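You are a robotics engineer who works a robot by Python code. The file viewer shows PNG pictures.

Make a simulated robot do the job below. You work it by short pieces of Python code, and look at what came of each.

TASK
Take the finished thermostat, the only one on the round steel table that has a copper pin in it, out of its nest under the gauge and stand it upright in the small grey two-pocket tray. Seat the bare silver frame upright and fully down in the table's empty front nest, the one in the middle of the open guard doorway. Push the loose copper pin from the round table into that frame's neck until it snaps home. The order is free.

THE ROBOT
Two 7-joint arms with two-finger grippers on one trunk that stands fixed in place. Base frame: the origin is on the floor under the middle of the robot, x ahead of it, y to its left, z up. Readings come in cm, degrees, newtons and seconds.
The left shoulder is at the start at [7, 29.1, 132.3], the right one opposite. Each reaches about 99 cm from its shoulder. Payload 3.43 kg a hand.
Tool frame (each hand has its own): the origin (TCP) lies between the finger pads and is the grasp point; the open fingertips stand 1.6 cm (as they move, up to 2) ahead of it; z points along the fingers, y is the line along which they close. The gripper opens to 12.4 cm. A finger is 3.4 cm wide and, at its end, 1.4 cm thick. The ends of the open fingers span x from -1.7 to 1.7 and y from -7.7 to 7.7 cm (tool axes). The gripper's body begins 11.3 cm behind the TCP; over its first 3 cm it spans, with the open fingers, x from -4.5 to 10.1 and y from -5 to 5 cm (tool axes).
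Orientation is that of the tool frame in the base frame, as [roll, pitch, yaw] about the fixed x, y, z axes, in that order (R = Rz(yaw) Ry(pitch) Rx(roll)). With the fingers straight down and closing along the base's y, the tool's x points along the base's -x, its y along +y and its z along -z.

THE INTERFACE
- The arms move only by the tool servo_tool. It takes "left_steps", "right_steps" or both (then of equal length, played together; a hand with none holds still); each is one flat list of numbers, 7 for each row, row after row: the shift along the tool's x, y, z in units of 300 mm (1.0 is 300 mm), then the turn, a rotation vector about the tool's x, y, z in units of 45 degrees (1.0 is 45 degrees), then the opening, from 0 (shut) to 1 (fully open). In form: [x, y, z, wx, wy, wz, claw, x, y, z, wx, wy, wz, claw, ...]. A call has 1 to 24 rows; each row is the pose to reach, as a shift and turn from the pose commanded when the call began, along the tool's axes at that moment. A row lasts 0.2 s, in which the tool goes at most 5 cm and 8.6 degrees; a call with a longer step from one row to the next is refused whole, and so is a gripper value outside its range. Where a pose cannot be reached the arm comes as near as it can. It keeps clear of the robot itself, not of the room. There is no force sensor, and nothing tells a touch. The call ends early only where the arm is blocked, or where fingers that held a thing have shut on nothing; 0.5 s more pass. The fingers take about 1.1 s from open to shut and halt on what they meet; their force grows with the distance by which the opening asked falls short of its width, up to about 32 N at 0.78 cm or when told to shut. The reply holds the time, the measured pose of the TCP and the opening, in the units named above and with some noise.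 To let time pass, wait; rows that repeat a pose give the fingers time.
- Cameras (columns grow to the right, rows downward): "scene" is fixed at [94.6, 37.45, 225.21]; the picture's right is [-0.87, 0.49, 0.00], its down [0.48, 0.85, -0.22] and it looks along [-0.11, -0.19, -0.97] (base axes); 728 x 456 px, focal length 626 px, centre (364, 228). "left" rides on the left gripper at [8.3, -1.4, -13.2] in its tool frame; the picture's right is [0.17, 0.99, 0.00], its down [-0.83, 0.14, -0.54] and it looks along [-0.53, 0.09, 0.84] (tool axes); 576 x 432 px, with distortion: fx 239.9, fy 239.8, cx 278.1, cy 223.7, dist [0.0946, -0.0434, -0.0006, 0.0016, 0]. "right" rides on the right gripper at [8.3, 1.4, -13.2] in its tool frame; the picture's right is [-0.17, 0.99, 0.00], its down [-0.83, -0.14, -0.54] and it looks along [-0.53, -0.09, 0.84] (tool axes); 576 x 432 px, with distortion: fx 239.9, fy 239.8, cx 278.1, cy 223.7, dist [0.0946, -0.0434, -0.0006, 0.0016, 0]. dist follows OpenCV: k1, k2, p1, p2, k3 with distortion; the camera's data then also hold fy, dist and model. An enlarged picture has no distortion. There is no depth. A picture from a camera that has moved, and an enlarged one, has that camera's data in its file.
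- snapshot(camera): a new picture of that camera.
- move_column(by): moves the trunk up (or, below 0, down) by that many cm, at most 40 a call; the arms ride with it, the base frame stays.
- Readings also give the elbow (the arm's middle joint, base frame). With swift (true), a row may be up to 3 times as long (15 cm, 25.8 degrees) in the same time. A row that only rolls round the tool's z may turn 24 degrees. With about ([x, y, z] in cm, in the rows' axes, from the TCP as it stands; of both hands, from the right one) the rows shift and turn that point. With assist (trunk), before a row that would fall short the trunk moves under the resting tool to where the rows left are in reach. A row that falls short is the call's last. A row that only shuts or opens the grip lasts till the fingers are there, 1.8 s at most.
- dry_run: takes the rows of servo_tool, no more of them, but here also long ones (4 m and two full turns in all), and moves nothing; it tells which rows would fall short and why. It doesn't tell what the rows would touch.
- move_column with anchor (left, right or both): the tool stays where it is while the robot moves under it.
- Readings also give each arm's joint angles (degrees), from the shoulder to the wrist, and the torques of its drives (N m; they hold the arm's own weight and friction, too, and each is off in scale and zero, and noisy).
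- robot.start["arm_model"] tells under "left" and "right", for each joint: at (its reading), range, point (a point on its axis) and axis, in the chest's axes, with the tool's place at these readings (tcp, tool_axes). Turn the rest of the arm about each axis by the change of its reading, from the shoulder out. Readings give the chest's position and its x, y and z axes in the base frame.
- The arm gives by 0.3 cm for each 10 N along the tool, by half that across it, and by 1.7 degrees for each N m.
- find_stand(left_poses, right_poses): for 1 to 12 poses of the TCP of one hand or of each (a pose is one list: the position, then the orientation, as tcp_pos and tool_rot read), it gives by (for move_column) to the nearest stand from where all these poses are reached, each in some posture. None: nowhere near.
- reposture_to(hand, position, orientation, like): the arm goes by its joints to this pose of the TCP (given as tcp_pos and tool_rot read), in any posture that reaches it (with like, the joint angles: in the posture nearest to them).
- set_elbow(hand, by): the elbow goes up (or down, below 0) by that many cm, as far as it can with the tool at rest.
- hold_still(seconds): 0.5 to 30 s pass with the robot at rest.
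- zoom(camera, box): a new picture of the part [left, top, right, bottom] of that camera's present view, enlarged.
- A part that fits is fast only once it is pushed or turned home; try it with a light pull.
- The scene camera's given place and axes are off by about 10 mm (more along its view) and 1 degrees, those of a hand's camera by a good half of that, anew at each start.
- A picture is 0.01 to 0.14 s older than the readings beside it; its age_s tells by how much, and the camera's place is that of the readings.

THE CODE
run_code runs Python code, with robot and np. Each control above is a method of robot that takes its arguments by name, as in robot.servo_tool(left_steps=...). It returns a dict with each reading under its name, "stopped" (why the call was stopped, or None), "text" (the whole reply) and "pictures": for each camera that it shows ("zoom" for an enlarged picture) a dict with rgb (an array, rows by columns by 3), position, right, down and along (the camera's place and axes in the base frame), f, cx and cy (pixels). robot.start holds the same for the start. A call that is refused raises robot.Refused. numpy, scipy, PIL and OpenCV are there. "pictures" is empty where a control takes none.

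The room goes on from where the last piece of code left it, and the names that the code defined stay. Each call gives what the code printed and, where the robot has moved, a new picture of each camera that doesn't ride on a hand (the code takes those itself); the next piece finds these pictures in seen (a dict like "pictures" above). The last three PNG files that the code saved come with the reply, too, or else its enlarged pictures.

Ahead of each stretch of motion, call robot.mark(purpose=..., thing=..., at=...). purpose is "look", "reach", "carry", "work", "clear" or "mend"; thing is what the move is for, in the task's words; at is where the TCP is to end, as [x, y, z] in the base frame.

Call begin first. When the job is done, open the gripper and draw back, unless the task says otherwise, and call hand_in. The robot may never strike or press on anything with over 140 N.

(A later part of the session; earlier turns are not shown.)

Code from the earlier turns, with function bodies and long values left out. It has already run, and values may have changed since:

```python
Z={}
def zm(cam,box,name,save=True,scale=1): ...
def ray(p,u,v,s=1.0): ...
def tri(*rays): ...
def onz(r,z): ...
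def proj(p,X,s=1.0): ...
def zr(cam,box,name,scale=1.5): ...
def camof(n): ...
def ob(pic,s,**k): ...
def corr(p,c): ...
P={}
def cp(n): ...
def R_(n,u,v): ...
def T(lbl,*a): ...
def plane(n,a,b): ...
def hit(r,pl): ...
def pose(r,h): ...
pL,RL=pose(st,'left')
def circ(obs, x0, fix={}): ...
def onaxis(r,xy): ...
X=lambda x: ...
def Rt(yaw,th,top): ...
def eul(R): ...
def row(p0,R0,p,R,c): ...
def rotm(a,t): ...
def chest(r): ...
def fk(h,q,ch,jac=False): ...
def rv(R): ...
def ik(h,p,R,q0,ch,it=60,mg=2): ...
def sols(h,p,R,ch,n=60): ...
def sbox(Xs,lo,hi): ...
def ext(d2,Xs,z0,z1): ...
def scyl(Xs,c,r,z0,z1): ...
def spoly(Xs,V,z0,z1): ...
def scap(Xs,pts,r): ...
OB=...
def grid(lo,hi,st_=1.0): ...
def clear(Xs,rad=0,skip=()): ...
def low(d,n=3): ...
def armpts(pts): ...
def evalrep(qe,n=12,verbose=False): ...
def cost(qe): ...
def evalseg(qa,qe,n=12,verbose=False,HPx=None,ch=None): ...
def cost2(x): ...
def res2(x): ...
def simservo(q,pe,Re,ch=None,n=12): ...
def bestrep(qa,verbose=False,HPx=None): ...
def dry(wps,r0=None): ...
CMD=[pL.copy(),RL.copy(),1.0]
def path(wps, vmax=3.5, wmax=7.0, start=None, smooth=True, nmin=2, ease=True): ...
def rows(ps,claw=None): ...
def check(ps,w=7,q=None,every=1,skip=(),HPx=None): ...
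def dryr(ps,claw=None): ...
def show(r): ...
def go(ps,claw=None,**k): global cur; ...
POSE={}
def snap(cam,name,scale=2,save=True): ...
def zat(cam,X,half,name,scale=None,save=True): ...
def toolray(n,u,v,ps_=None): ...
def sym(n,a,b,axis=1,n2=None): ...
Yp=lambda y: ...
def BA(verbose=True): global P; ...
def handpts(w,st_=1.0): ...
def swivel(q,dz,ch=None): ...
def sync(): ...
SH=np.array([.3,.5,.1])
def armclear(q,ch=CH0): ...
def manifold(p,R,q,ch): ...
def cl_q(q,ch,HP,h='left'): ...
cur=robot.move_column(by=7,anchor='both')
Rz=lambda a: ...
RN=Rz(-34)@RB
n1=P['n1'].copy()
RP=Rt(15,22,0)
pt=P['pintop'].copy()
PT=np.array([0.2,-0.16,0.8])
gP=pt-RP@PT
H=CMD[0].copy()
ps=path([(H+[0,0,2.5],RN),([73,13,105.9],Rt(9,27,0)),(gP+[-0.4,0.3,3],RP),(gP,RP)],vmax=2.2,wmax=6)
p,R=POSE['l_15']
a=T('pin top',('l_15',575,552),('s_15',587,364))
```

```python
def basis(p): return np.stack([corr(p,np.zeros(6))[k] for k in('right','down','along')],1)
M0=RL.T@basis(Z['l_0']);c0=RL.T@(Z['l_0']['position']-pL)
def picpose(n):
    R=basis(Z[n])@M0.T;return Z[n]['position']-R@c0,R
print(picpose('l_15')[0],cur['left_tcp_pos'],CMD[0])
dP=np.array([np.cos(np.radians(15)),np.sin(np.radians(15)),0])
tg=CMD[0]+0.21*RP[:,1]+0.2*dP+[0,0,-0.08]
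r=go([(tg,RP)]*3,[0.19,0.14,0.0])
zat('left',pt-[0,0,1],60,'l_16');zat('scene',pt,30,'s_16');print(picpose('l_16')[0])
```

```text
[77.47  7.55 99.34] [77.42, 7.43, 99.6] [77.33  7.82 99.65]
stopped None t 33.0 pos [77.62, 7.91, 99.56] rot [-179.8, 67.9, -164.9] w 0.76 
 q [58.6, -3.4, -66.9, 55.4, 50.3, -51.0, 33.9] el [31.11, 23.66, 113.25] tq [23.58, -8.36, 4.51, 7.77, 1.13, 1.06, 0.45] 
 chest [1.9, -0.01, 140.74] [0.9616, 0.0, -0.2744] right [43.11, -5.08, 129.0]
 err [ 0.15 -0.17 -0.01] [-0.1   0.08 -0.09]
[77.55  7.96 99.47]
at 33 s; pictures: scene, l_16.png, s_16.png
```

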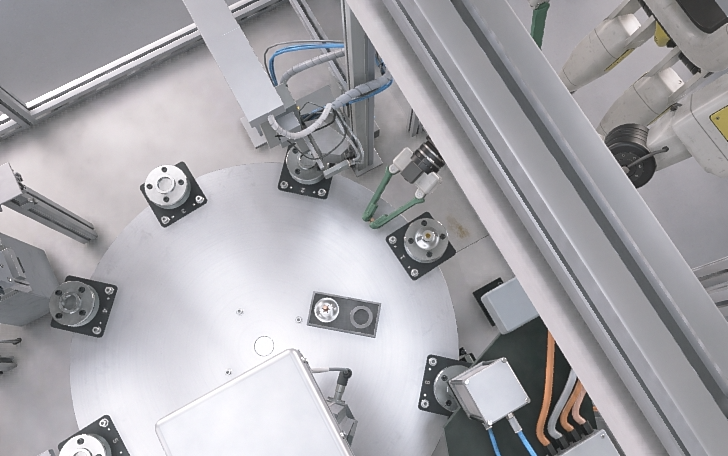

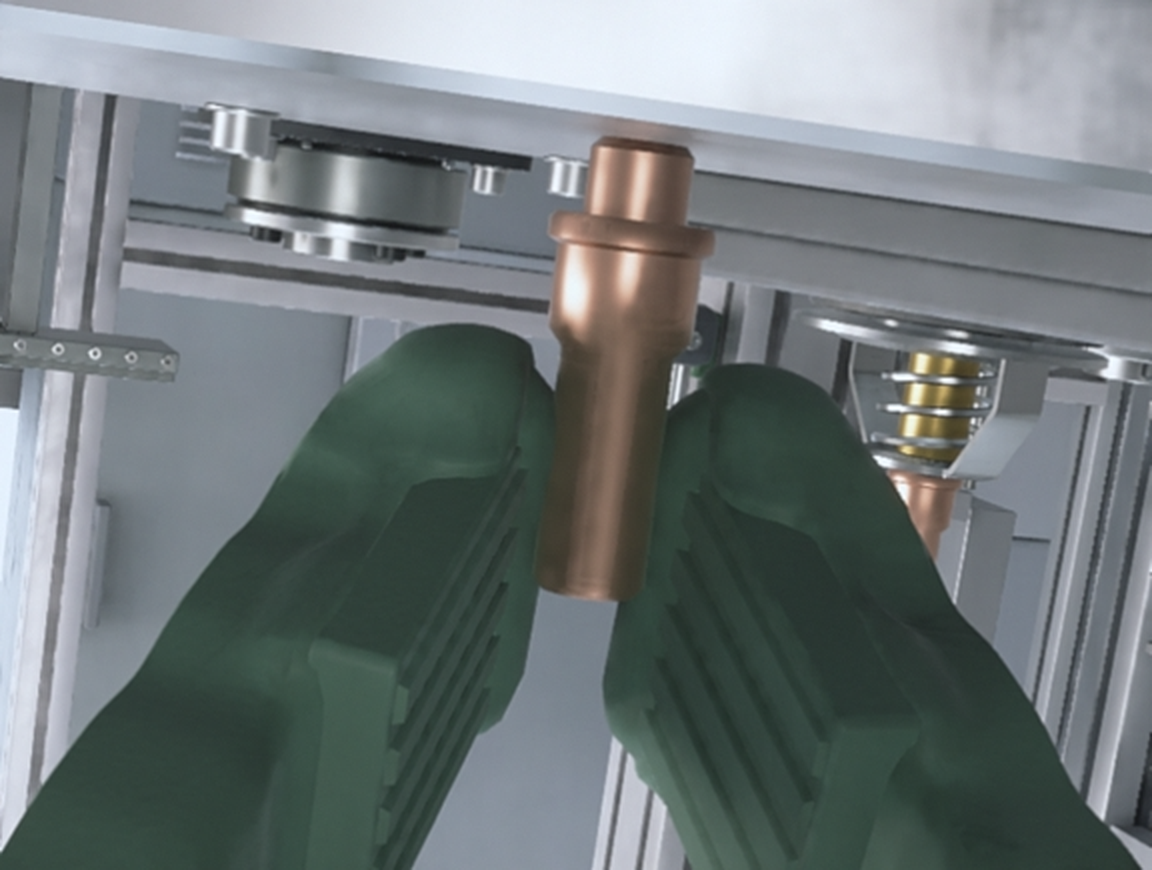

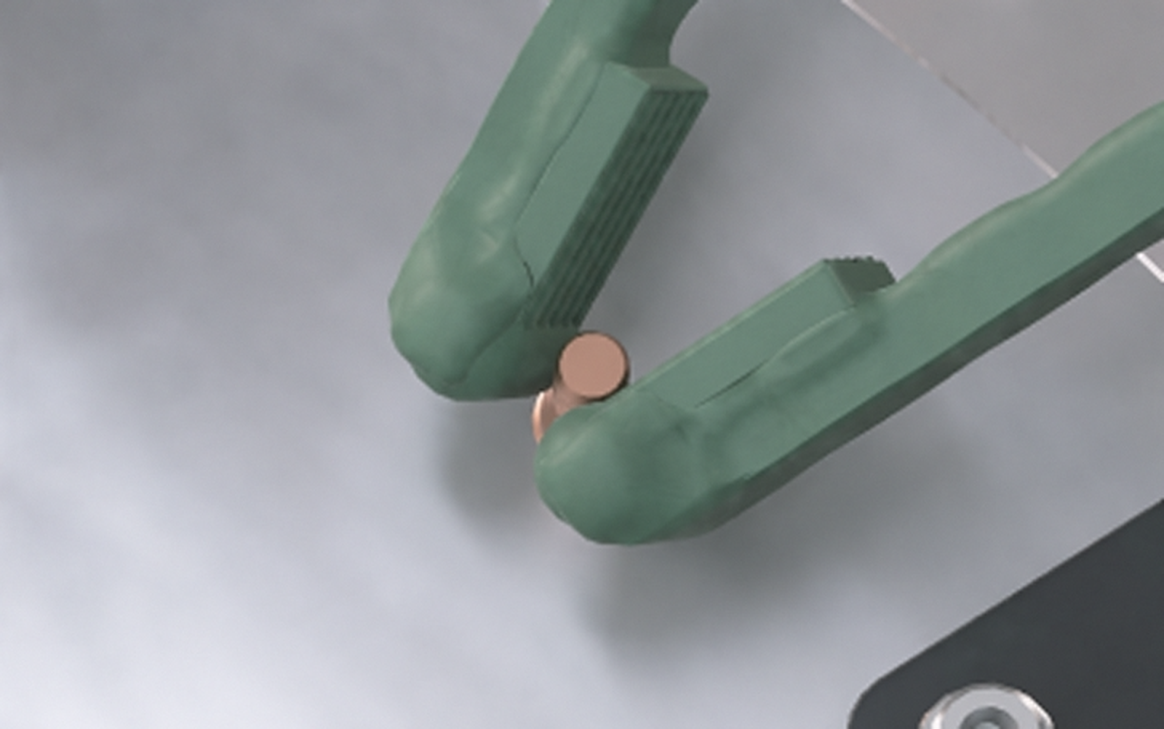

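```python
a=T('pin top',('l_16',590,592),('s_16',593,367));a=onz(R_('s_16',593,367),99.12)
bore=onz(R_('s_13',599,325),102.98);print(a,bore)
H=CMD[0].copy();hov=H+(bore+[0,0,3.21+0.7]-a);print(hov)
ps=path([(H+[0,0,3],RP),([75.2,11,106.2],RP),(hov,RP)],vmax=2.4)
check(ps,0.76,skip=('pin',));print([round(float(min(OB[k][0](np.array([p-H+a-[0,0,3.2]+SH]),*OB[k][1:])[0] for k in('n1','frame','neck'))),1) for p,_ in ps]);t=dryr(ps);print(t)
if t.startswith('every'):
    robot.mark(purpose='carry',thing='loose copper pin',at=[float(v) for v in hov])
    r=go(ps)
    zat('left',bore+[0,0,1],70,'l_17');zat('scene',bore+[0,0,1],30,'s_17')
```

```text
pin top [77.94  8.01 99.3 ] [0.07 0.07]
[77.94  7.9  99.12] [ 70.21  17.09 102.98]
[ 69.75  17.26 107.34]
0 [ 77.5   8.  100.6] [ 59.  -3. -67.  57.  51. -52.  33.] 0.0 el [ 31.  24. 113.] wr [ 56.   2. 110.] [('n1p', 2.1), ('n1', 2.4), ('table', 2.4)]
1 [ 77.4   8.1 102.7] [ 60.  -2. -67.  61.  53. -55.  30.] 0.0 el [ 31.  25. 114.] wr [ 55.   2. 112.] [('n1', 3.5), ('n1p', 3.6), ('frame', 4.4)]
2 [ 76.8   9.  104.5] [ 60.   0. -68.  66.  56. -58.  27.] 0.0 el [ 32.  26. 114.] wr [ 55.   3. 114.] [('n1', 4.1), ('frame', 4.4), ('neck', 4.7)]
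3 [ 75.8  10.3 105.7] [ 61.   3. -69.  71.  59. -61.  23.] 0.0 el [ 32.  28. 114.] wr [ 54.   4. 115.] [('neck', 4.1), ('frame', 4.2), ('n1', 4.3)]
4 [ 74.6  11.8 106.6] [ 61.   6. -71.  76.  63. -63.  20.] 0.0 el [ 32.  30. 113.] wr [ 53.   6. 116.] [('neck', 3.4), ('frame', 3.8), ('n1', 4.3)]
5 [ 73.2  13.3 107.1] [ 61.   9. -72.  81.  67. -65.  17.] 0.0 el [ 32.  32. 113.] wr [ 51.   7. 116.] [('neck', 2.8), ('frame', 3.4), ('n1r', 4.3)]
6 [ 71.9  14.9 107.3] [ 60.  12. -74.  85.  72. -66.  14.] 0.0 el [ 31.  34. 113.] wr [ 50.   9. 116.] [('neck', 2.2), ('frame', 3.2), ('n1r', 4.1)]
7 [ 70.5  16.5 107.4] [ 60.  14. -76.  89.  76. -67.  11.] 0.0 el [ 31.  35. 113.] wr [ 48.  11. 117.] [('neck', 2.1), ('frame', 3.3), ('n1r', 4.2)]
8 [ 69.7  17.3 107.3] [ 60.  15. -76.  91.  78. -68.  10.] 0.0 el [ 31.  36. 113.] wr [ 48.  11. 117.] [('neck', 2.1), ('frame', 3.3), ('n1r', 4.2)]
[7.6, 7.4, 6.3, 5.0, 3.8, 3.2, 1.9, 0.7, 0.7]
every row is in reach
stopped None t 35.3 pos [69.78, 17.18, 107.29] rot [-179.7, 67.8, -164.9] w 0.76 
 q [60.7, 15.5, -77.7, 91.0, 78.4, -68.5, 10.7] el [31.17, 36.37, 113.78] tq [22.53, -3.32, 7.7, 6.2, 0.41, 1.27, 0.44] 
 chest [1.91, -0.02, 140.73] [0.9615, 0.0001, -0.2748] right [43.11, -5.09, 129.01]
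 err [ 0.03 -0.08 -0.05] [-0.16  0.16 -0.18]
at 35 s; pictures: scene, l_17.png, s_17.png
```

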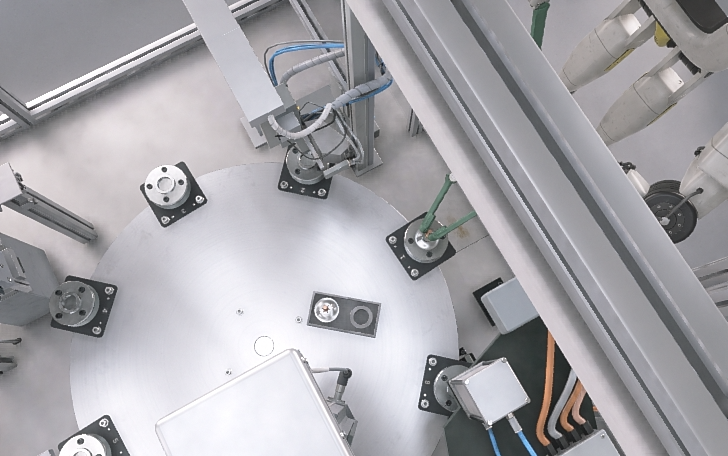

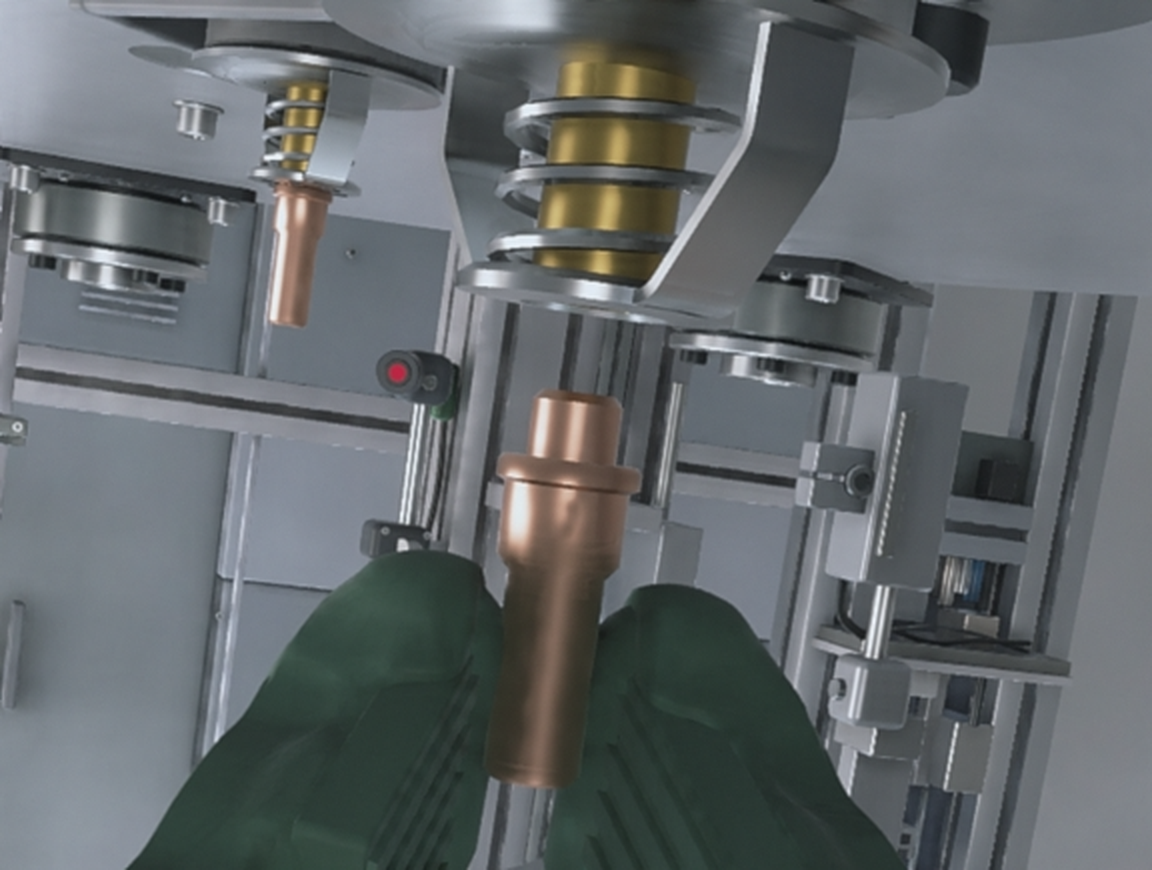

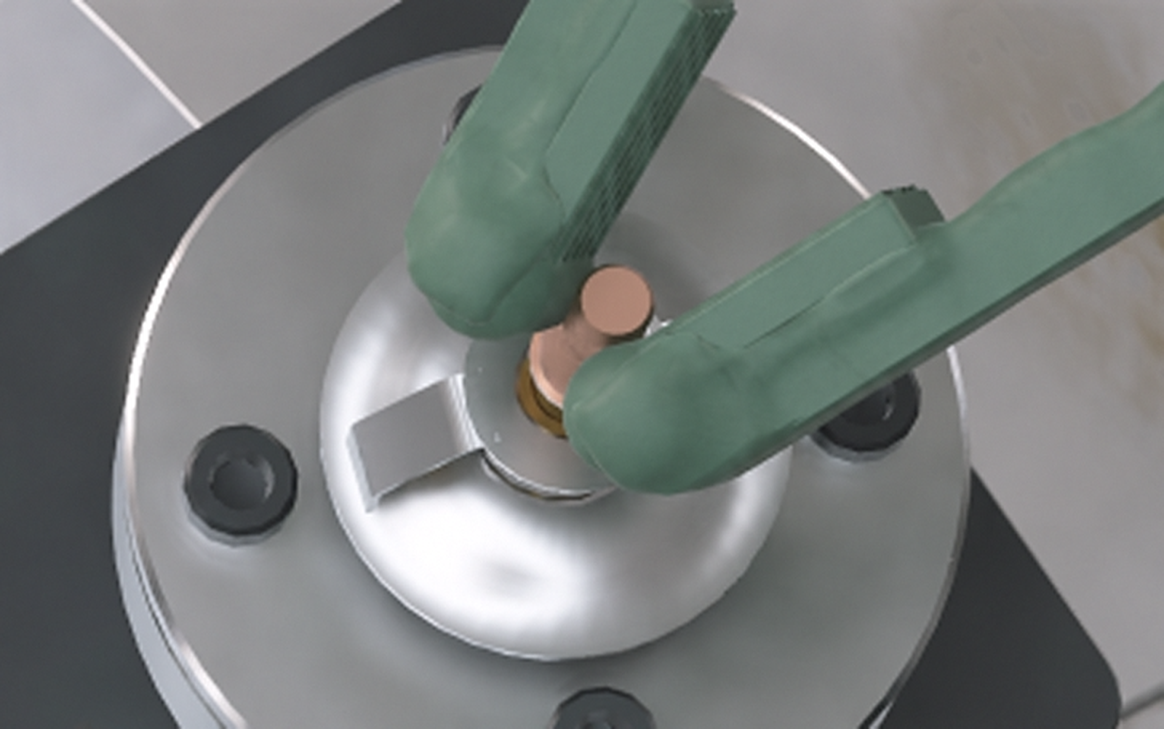

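```python
zat('scene',bore+[0,0,1.5],14,'s_18');zat('left',bore+[0,0,1],50,'l_18')
c,e=circ([('s_17',[(466,375),(470,420),(500,470),(560,497)])],[70.2,17.1,102.98,1.15],{2:102.98,3:1.15});print('plate',c,e)
c2,e=circ([('s_17',[(320,420),(345,530),(440,630),(555,660),(700,610),(780,500),(380,268)])],[70.2,17.1,100.95,2.5],{2:100.95});print('flange',c2,e)
so=cp('s_17')['position'];ry=lambda X:(so,(X-so)/np.linalg.norm(X-so))
B_,e=tri(R_('l_17',595,303),ry(c[:3]));print('bore',B_,e)
top=T('top',('l_17',532,779),('s_17',616,301))
c3,e=circ([('s_17',[(529,357),(535,385),(560,408),(538,332)])],[70.2,17.1,104.4,.57],{2:104.4,3:.575});col,e=tri(R_('l_17',568,474),ry(c3[:3]));print('collar',col,e)
print('tilt deg',np.degrees((top-col)[:2]/(top-col)[2]))
bot=top+(col-top)*3.21/2.58;print('bottom',bot,'need',B_-bot)
pl=(B_,dP)
print('left only',[ (hit(R_('l_17',*uv),pl)-B_)@RP[:,1] for uv in [(595,303),(608,220),(627,80),(579,394),(568,474),(532,779)]])
```

```text
plate [ 70.22  17.13 102.98   1.15] 0.007
flange [ 70.23  17.04 100.95   2.49] 0.016
bore [ 70.23  17.1  102.94] [0.03 0.03]
top [ 70.16  17.12 106.88] [0.01 0.01]
collar [ 70.24  17.09 104.33] [0.03 0.03]
tilt deg [-1.98  0.79]
bottom [ 70.27  17.08 103.71] need [-0.04  0.02 -0.77]
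left only [np.float64(-0.028762812021639203), np.float64(-0.023949156874033643), np.float64(-0.03907712096896087), np.float64(-0.04825981295747062), np.float64(-0.04065793580630152), np.float64(0.0389607294882044)]
at 35 s; pictures: s_18.png, l_18.png
```

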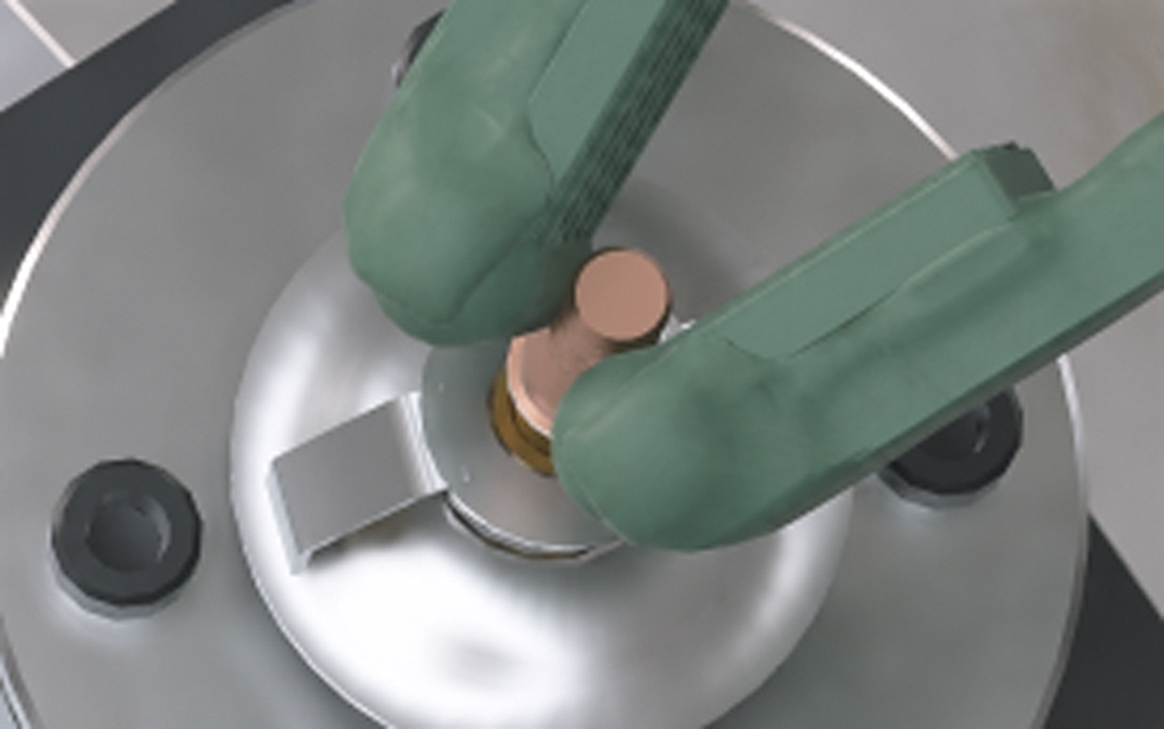

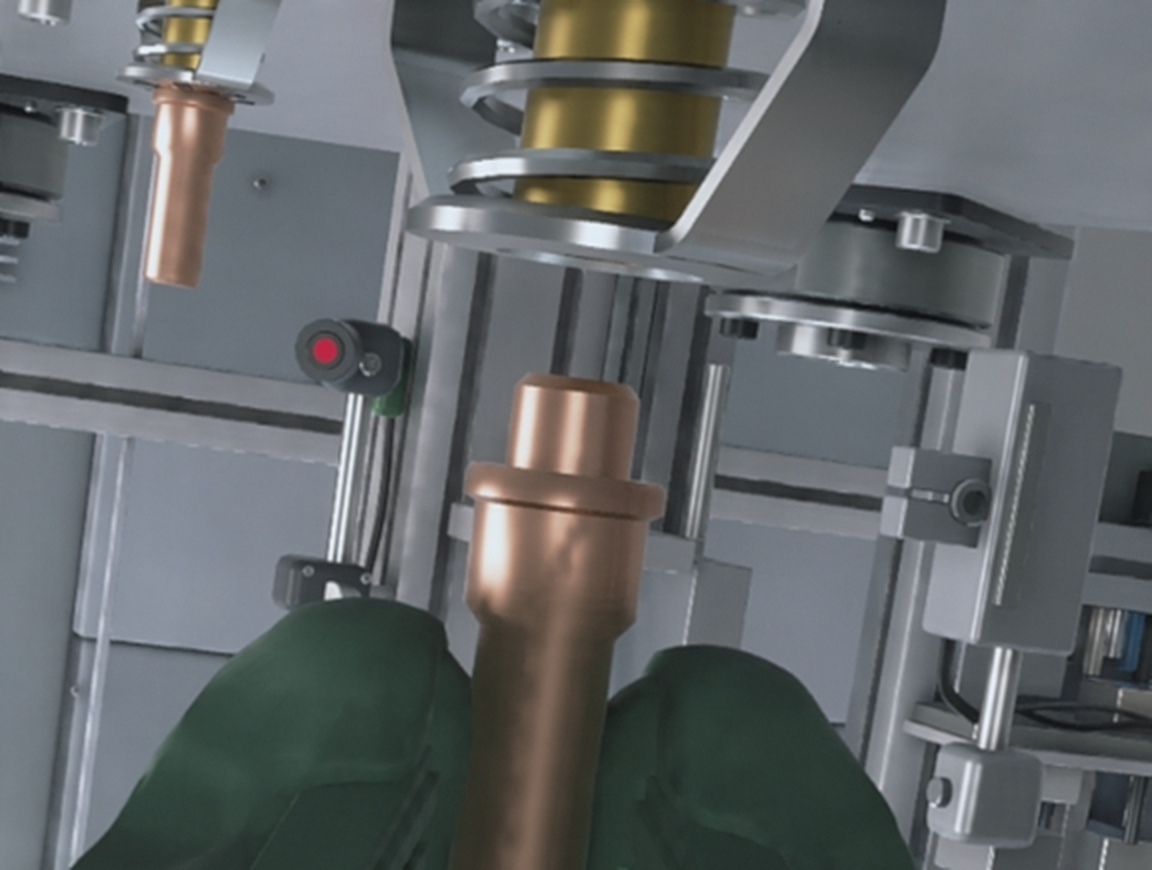

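```python
H=CMD[0].copy()
robot.mark(purpose='work',thing='loose copper pin',at=[float(v) for v in H+[0,0,-1.35]])
r=go([(H+[-0.02,0.03,-0.3],RP),(H+[-0.03,0.05,-0.62],RP)])
zat('scene',bore+[0,0,1.5],14,'s_19');zat('left',bore+[0,0,1],50,'l_19')
```

```text
stopped None t 36.1 pos [69.84, 17.23, 106.77] rot [-179.8, 67.9, -164.9] w 0.76 
 q [60.0, 15.7, -77.3, 90.5, 77.1, -67.7, 11.9] el [30.94, 36.75, 113.44] tq [21.75, -2.76, 7.9, 6.74, 0.36, 1.42, 0.5] 
 chest [1.92, -0.01, 140.73] [0.9615, 0.0, -0.2748] right [43.11, -5.08, 129.01]
 err [ 0.12 -0.08  0.05] [-0.1   0.08 -0.09]
at 36 s; pictures: scene, s_19.png, l_19.png
```

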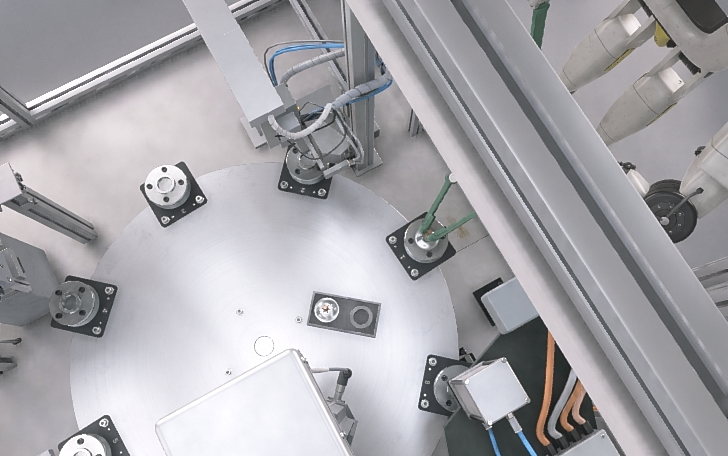

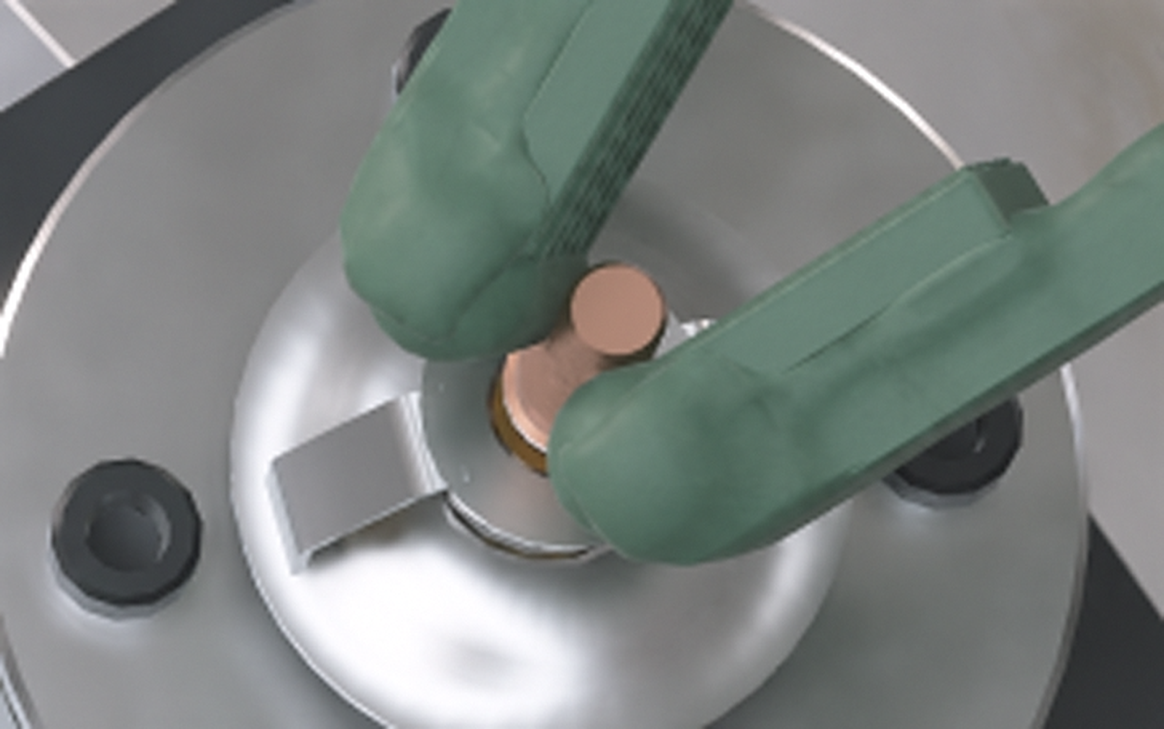

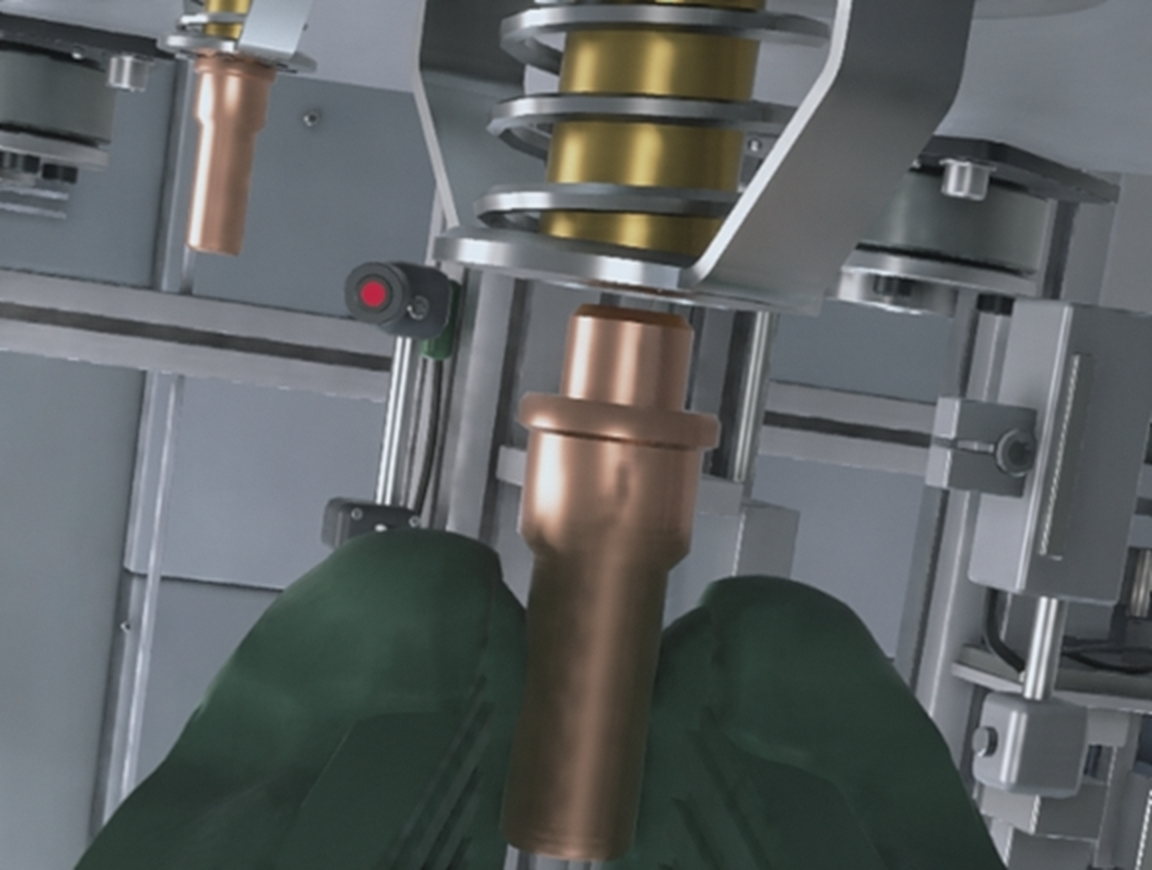

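```python
H=CMD[0].copy();tq0=np.array(cur['left_joint torques'])
robot.mark(purpose='work',thing='loose copper pin',at=[float(v) for v in H+[0,0,-0.95]])
r=go([(H+[0.01*k,-0.02,-z],RP) for k,z in enumerate((0.2,0.4,0.6,0.8,0.95))])
zat('scene',bore+[0,0,1.5],14,'s_20');zat('left',bore+[0,0,1],50,'l_20')
```

```text
stopped None t 37.2 pos [69.77, 17.24, 105.97] rot [-179.8, 68.0, -164.9] w 0.76 
 q [59.2, 15.6, -77.0, 89.9, 75.7, -66.7, 13.3] el [30.13, 36.48, 113.26] tq [16.58, -3.47, 5.8, 5.08, 0.19, -0.12, 0.51] 
 chest [1.89, -0.04, 140.67] [0.9617, 0.0, -0.274] right [43.06, -5.09, 129.0]
 err [ 0.01 -0.05  0.2 ] [-0.07 -0.02 -0.09]
at 37 s; pictures: scene, s_20.png, l_20.png
```

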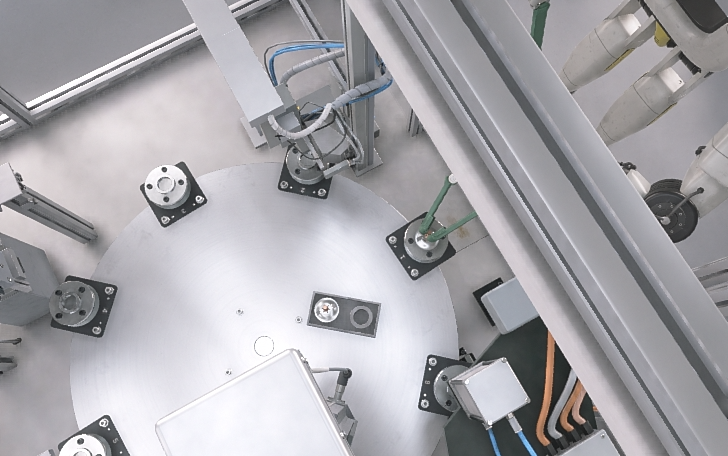

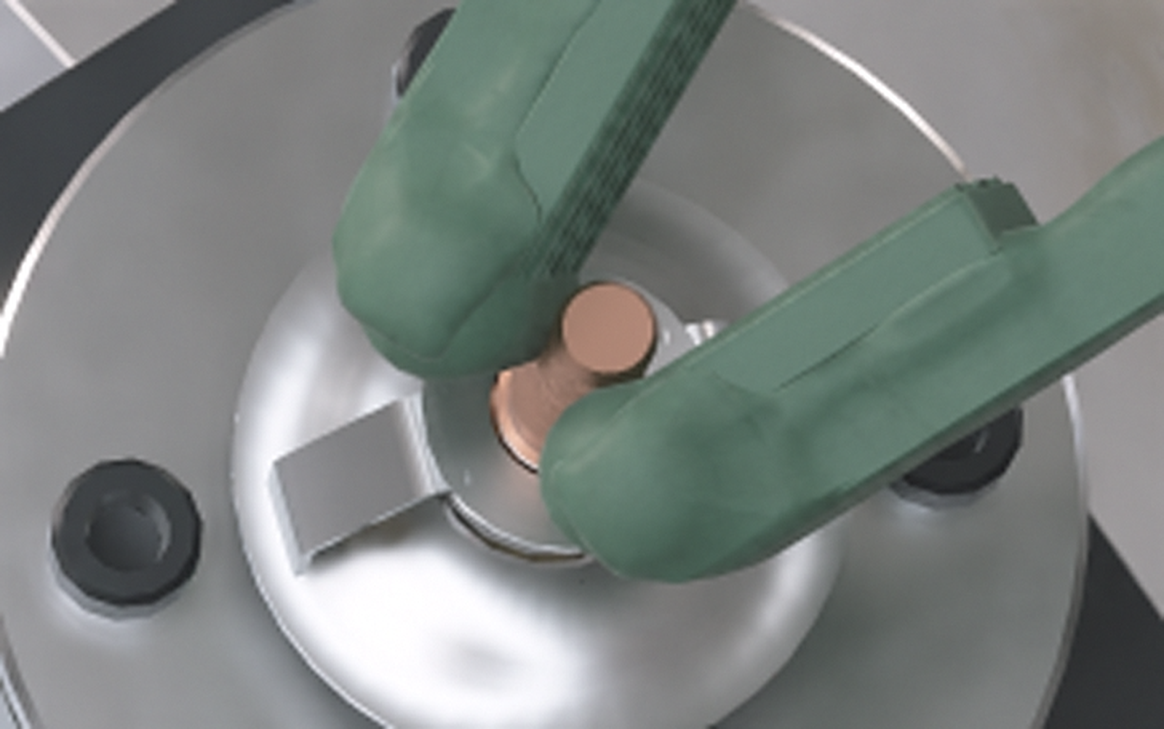

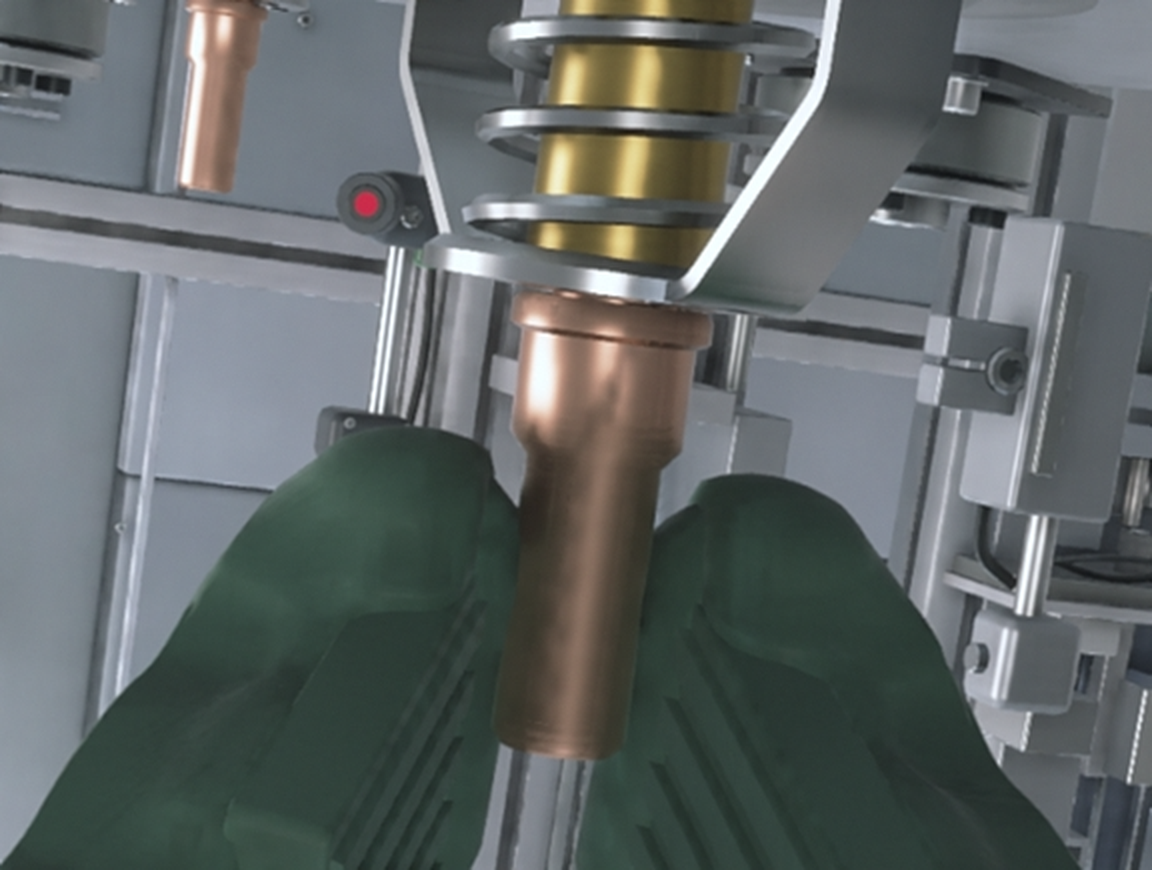

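```python
def force(tq,t0):
    J=fk('left',cur['left_joint angles'],chest(cur),True)[3][:3]/100
    return np.linalg.lstsq(J.T,np.array(tq)-t0,rcond=None)[0]
print('F',force(cur['left_joint torques'],tq0))
print('here',onaxis(R_('l_20',557,750),B_)[2]-onaxis(R_('l_20',612,278),B_)[2],'finished',onaxis(R_('l_4th',552,733),P['thtop'])[2]-onaxis(R_('l_4th',592,433),P['thtop'])[2])
H=CMD[0].copy()
robot.mark(purpose='work',thing='loose copper pin',at=[float(v) for v in H+[0,0,-0.3]])
r=go([(H+0.3*z*dP+[0,0,-z],RP) for z in (0.15,0.3)])
print('F',force(cur['left_joint torques'],tq0))
zat('scene',bore+[0,0,1.5],14,'s_21');zat('left',bore+[0,0,1],50,'l_21')
```

```text
F [ 1.62 -1.81 -8.5 ]
here 2.836810241020544 finished 2.7941731542964447
stopped None t 37.9 pos [69.81, 17.22, 105.96] rot [-179.4, 68.3, -164.4] w 0.76 
 q [59.0, 15.6, -76.8, 89.7, 75.1, -66.2, 14.0] el [30.28, 36.0, 113.12] tq [13.04, -2.23, 4.41, 3.65, -0.12, -1.91, 0.47] 
 chest [1.78, 0.03, 140.64] [0.962, 0.0001, -0.2732] right [42.98, -5.08, 129.07]
 err [-0.03 -0.1   0.49] [-0.14 -0.35  0.04]
F [  1.75  -0.96 -14.24]
at 38 s; pictures: scene, s_21.png, l_21.png
```

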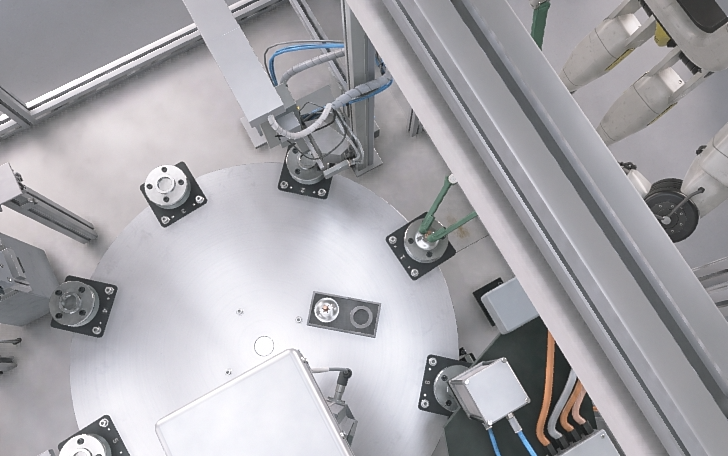

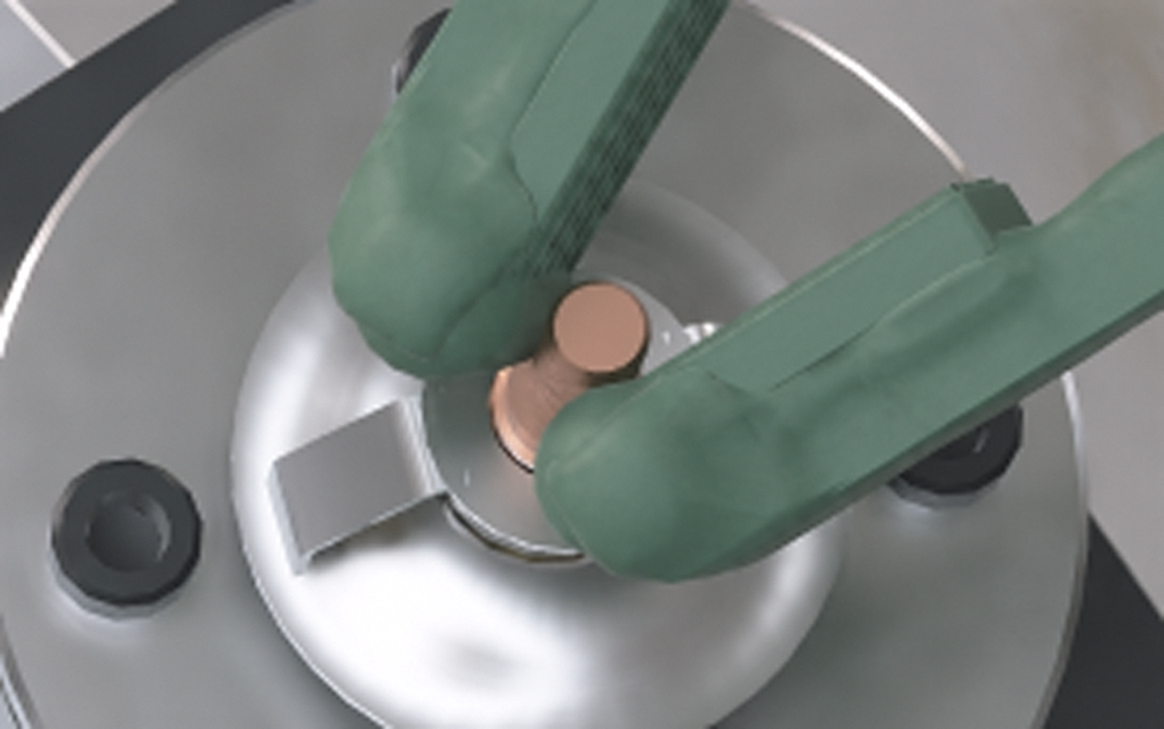

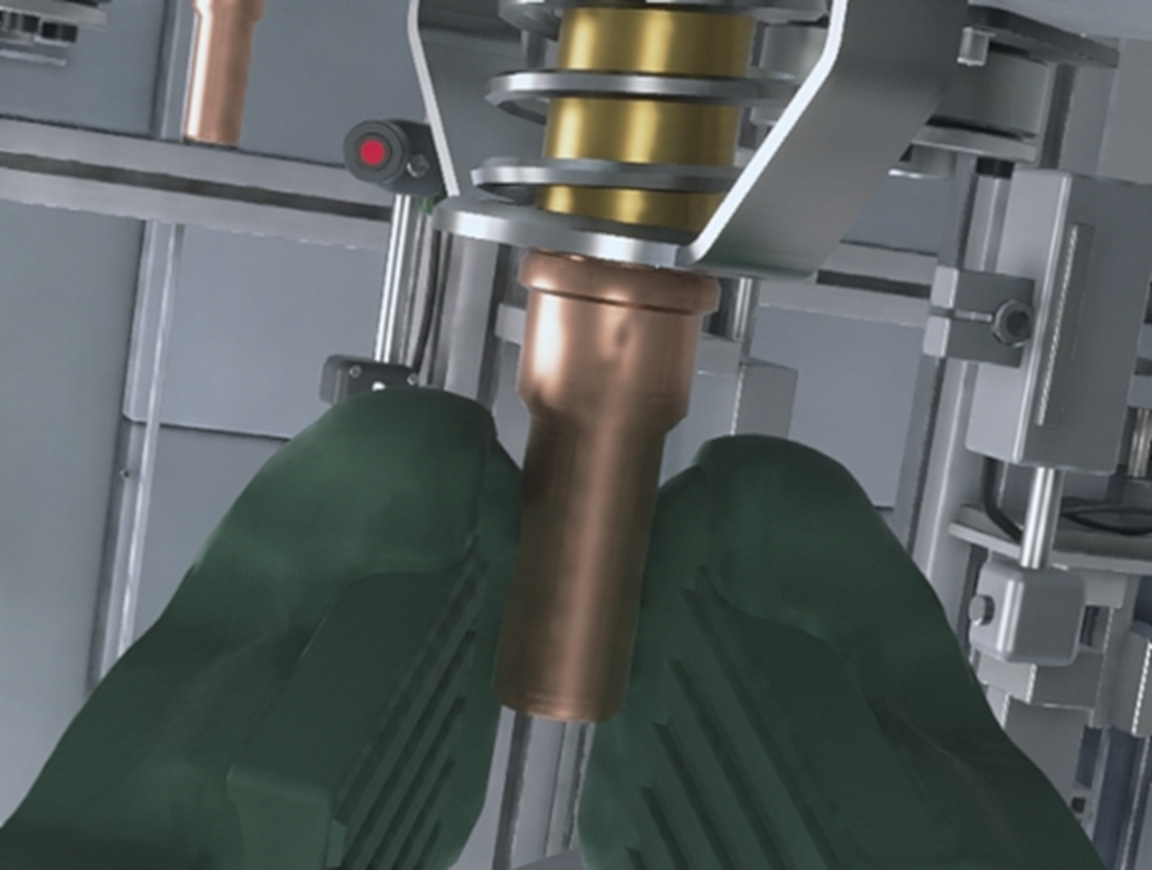

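```python
HP_=CMD[0].copy();Hc=HP_+[0,0,0.5]-0.09*dP
robot.mark(purpose='work',thing='loose copper pin',at=[float(v) for v in Hc+[0,0,0.35]])
r=go([(Hc,RP),(Hc+[0,0,0.35],RP)])
print('F',force(cur['left_joint torques'],tq0))
zat('left',bore+[0,0,-0.3],70,'l_22')
```

```text
stopped None t 38.8 pos [69.73, 17.19, 106.37] rot [-179.8, 67.7, -164.8] w 0.76 
 q [59.4, 15.5, -76.9, 90.2, 76.3, -67.1, 12.4] el [30.52, 36.5, 113.1] tq [22.2, -3.7, 8.11, 6.52, 0.38, 1.59, 0.5] 
 chest [2.07, -0.09, 140.68] [0.9614, 0.0, -0.275] right [43.1, -5.12, 129.07]
 err [-0.03 -0.1   0.05] [-0.15  0.27  0.01]
F [ 2.95 -1.43 -0.72]
at 39 s; pictures: scene, l_22.png
```

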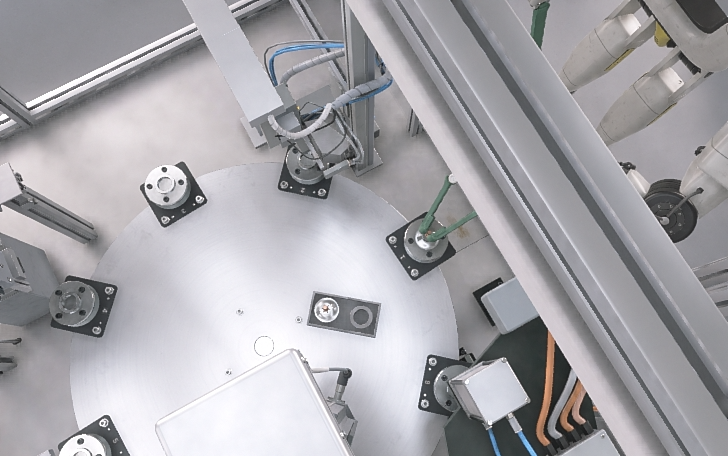

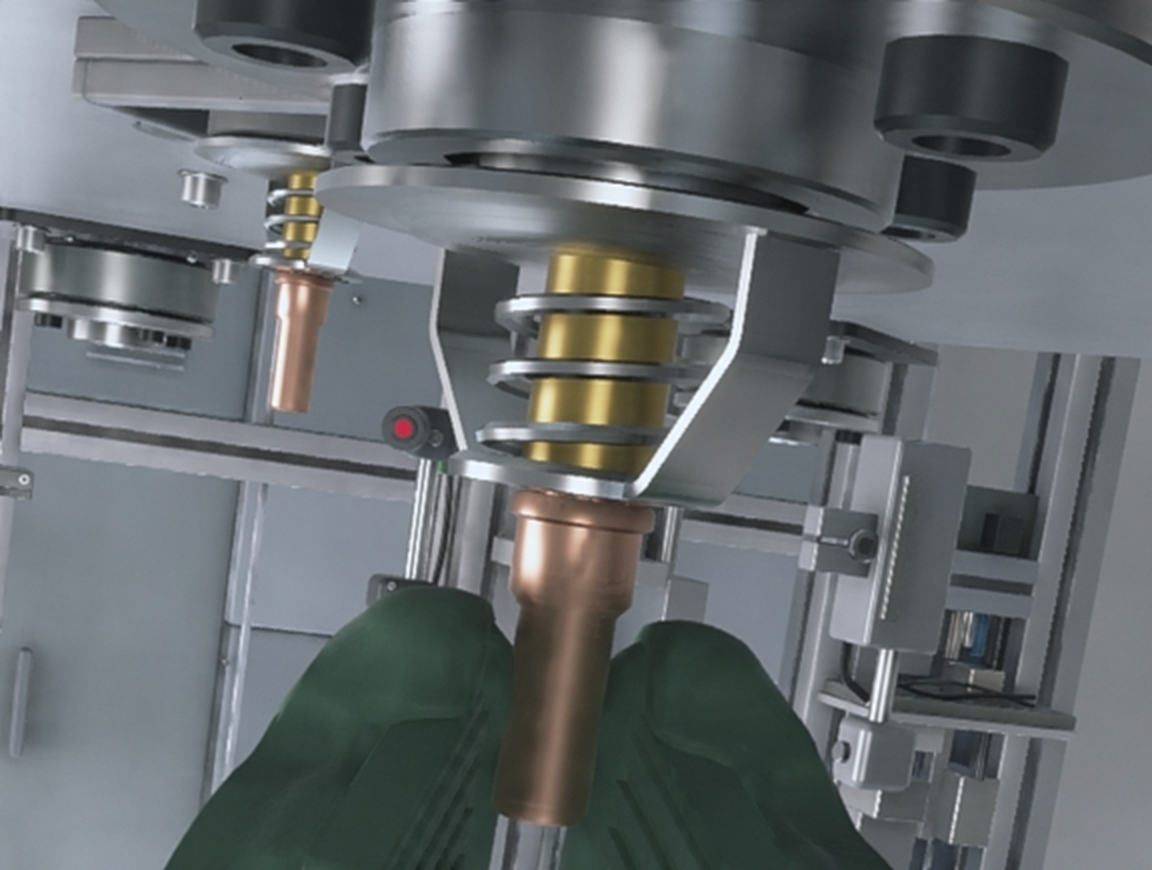

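```python
dn=Hc+[0,0,-0.15]
robot.mark(purpose='work',thing='bare silver frame',at=[float(v) for v in dn])
r=go([(Hc+[0,0,0.1],RP),(dn,RP)])
print('F',force(cur['left_joint torques'],tq0))
RE=Rt(0,22,0);end=np.array([56,15,110.])
ps=[(Hc,RP),(Hc,RP)]+path([(Hc-3.5*dP+[0,0,1.5],Rt(13,22,0)),(end,RE)],start=(Hc,RP),vmax=2.8,wmax=6)
check(ps,5,skip=('pin',));t=dryr(ps,0.45);print(t)
```

```text
stopped None t 39.4 pos [69.81, 17.09, 106.09] rot [-179.8, 68.1, -164.8] w 0.76 
 q [59.0, 15.4, -76.7, 89.7, 75.5, -66.5, 13.3] el [30.56, 36.42, 113.03] tq [18.67, -3.05, 6.5, 6.15, 0.13, 0.41, 0.54] 
 chest [1.96, 0.03, 140.74] [0.9618, 0.0, -0.2738] right [43.05, -5.13, 129.07]
 err [ 0.05 -0.2   0.27] [-0.05 -0.12  0.01]
F [-0.74 -0.82 -4.29]
0 [ 69.8  17.3 106. ] [ 59.  16. -77.  90.  76. -66.  13.] 0.0 el [ 30.  36. 113.] wr [ 48.  11. 115.] [('neck', 1.1), ('frame', 1.9), ('n1r', 2.8)]
1 [ 69.8  17.3 106. ] [ 59.  16. -77.  90.  76. -66.  13.] 0.0 el [ 30.  36. 113.] wr [ 48.  11. 115.] [('neck', 1.1), ('frame', 1.9), ('n1r', 2.8)]
2 [ 68.7  17.  106.5] [ 59.  16. -79.  92.  81. -67.   9.] 0.0 el [ 30.  36. 113.] wr [ 47.  11. 116.] [('neck', 1.4), ('frame', 2.4), ('n1r', 3.3)]
3 [ 66.5  16.4 107.4] [ 50.  12. -67.  98.  83. -60.  -6.] 0.0 el [ 27.  34. 109.] wr [ 44.  11. 117.] [('neck', 2.9), ('frame', 3.4), ('n1r', 4.4)]
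4 [ 64.3  16.  108.2] [ 44.   9. -60. 104.  83. -55. -16.] 0.0 el [ 24.  33. 107.] wr [ 42.  12. 117.] [('neck', 5.0), ('frame', 5.0), ('n1', 5.7)]
5 [ 61.9  15.6 108.8] [ 41.   9. -58. 110.  83. -54. -21.] 0.0 el [ 21.  33. 106.] wr [ 39.  12. 118.] [('frame', 6.9), ('n1', 6.9), ('neck', 7.1)]
6 [ 59.6  15.3 109.3] [ 38.  10. -58. 116.  83. -54. -25.] 0.0 el [ 20.  33. 105.] wr [ 37.  13. 119.] [('rhand', 8.1), ('n1', 8.5), ('frame', 8.9)]
7 [ 57.2  15.1 109.8] [ 35.  12. -59. 122.  83. -54. -28.] 0.0 el [ 18.  35. 105.] wr [ 34.  14. 119.] [('rhand', 8.7), ('n1', 10.3), ('frame', 11.0)]
8 [ 56.  15. 110.] [ 34.  14. -60. 124.  83. -54. -29.] 0.0 el [ 17.  35. 105.] wr [ 33.  15. 119.] [('rhand', 9.0), ('n1', 11.3), ('jbox', 11.4)]
every row is in reach
at 39 s; pictures: scene
```

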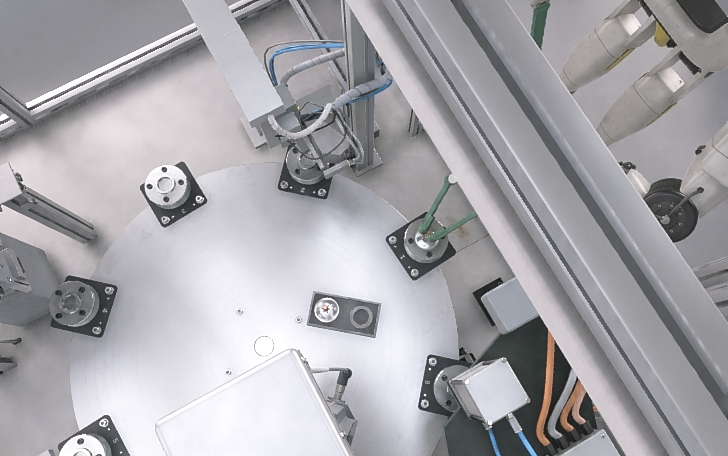

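```python
RE=Rt(-14,22,0);end=np.array([56,17,109.])
ps=[(dn,RP)]+path([(Hc-3.5*dP+[0,0.3,1.2],Rt(7,22,0)),(end,RE)],vmax=2.8,wmax=6)
check(ps,6.2,skip=('pin',));t=dryr(ps,0.5);print(t)
if t.startswith('every'):
    robot.mark(purpose='clear',thing='loose copper pin',at=[float(v) for v in end])
    r=go(ps,0.5)
    zat('left',bore,50,'l_23');zat('scene',[82,15,100],95,'s_23');zat('right',P['t1']+[0,0,2],22,'r_23')
```

```text
0 [ 69.8  17.3 105.8] [ 59.  16. -77.  90.  75. -66.  13.] 0.0 el [ 30.  36. 113.] wr [ 48.  11. 115.] [('neck', 1.6), ('frame', 1.7), ('n1r', 2.7)]
1 [ 68.7  17.1 106.3] [ 58.  18. -77.  94.  75. -66.  13.] 0.0 el [ 30.  38. 113.] wr [ 47.  12. 115.] [('neck', 1.7), ('frame', 2.2), ('n1r', 3.1)]
2 [ 66.5  16.7 107.1] [ 57.  22. -78. 102.  72. -66.  13.] 0.0 el [ 29.  41. 113.] wr [ 44.  14. 116.] [('neck', 3.1), ('frame', 3.3), ('n1r', 4.2)]
3 [ 64.2  16.5 107.8] [ 56.  27. -78. 109.  68. -65.  15.] 0.0 el [ 27.  44. 113.] wr [ 42.  16. 117.] [('frame', 4.8), ('neck', 4.8), ('n1', 5.3)]
4 [ 61.9  16.5 108.3] [ 54.  31. -78. 116.  61. -64.  18.] 0.0 el [ 26.  47. 113.] wr [ 39.  18. 117.] [('n1', 6.4), ('frame', 6.4), ('neck', 6.7)]
5 [ 59.5  16.7 108.6] [ 52.  37. -77. 121.  53. -62.  24.] 0.0 el [ 24.  50. 114.] wr [ 37.  20. 118.] [('n1', 7.8), ('jbox', 8.2), ('frame', 8.3)]
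6 [ 57.2  16.9 108.9] [ 51.  42. -77. 126.  45. -60.  30.] 0.0 el [ 22.  53. 116.] wr [ 35.  22. 118.] [('jbox', 8.0), ('cables', 8.8), ('n1', 9.4)]
7 [ 56.  17. 109.] [ 51.  45. -78. 128.  42. -58.  33.] 0.0 el [ 21.  54. 116.] wr [ 34.  22. 118.] [('jbox', 8.1), ('cables', 8.9), ('cross', 10.3)]
every row is in reach
stopped None t 42.1 pos [56.13, 16.93, 109.12] rot [-178.9, 67.9, 167.1] w 6.16 
 q [50.7, 44.8, -77.0, 128.2, 40.9, -58.4, 33.7] el [21.46, 54.19, 116.64] tq [15.3, 4.2, 8.37, 7.93, 1.06, 1.23, 0.47] 
 chest [2.01, 0.03, 140.81] [0.9617, 0.0, -0.274] right [42.91, -5.15, 128.99]
 err [ 0.13 -0.07  0.12] [-0.38  0.19  0.08]
at 42 s; pictures: scene, l_23.png, s_23.png, r_23.png
```

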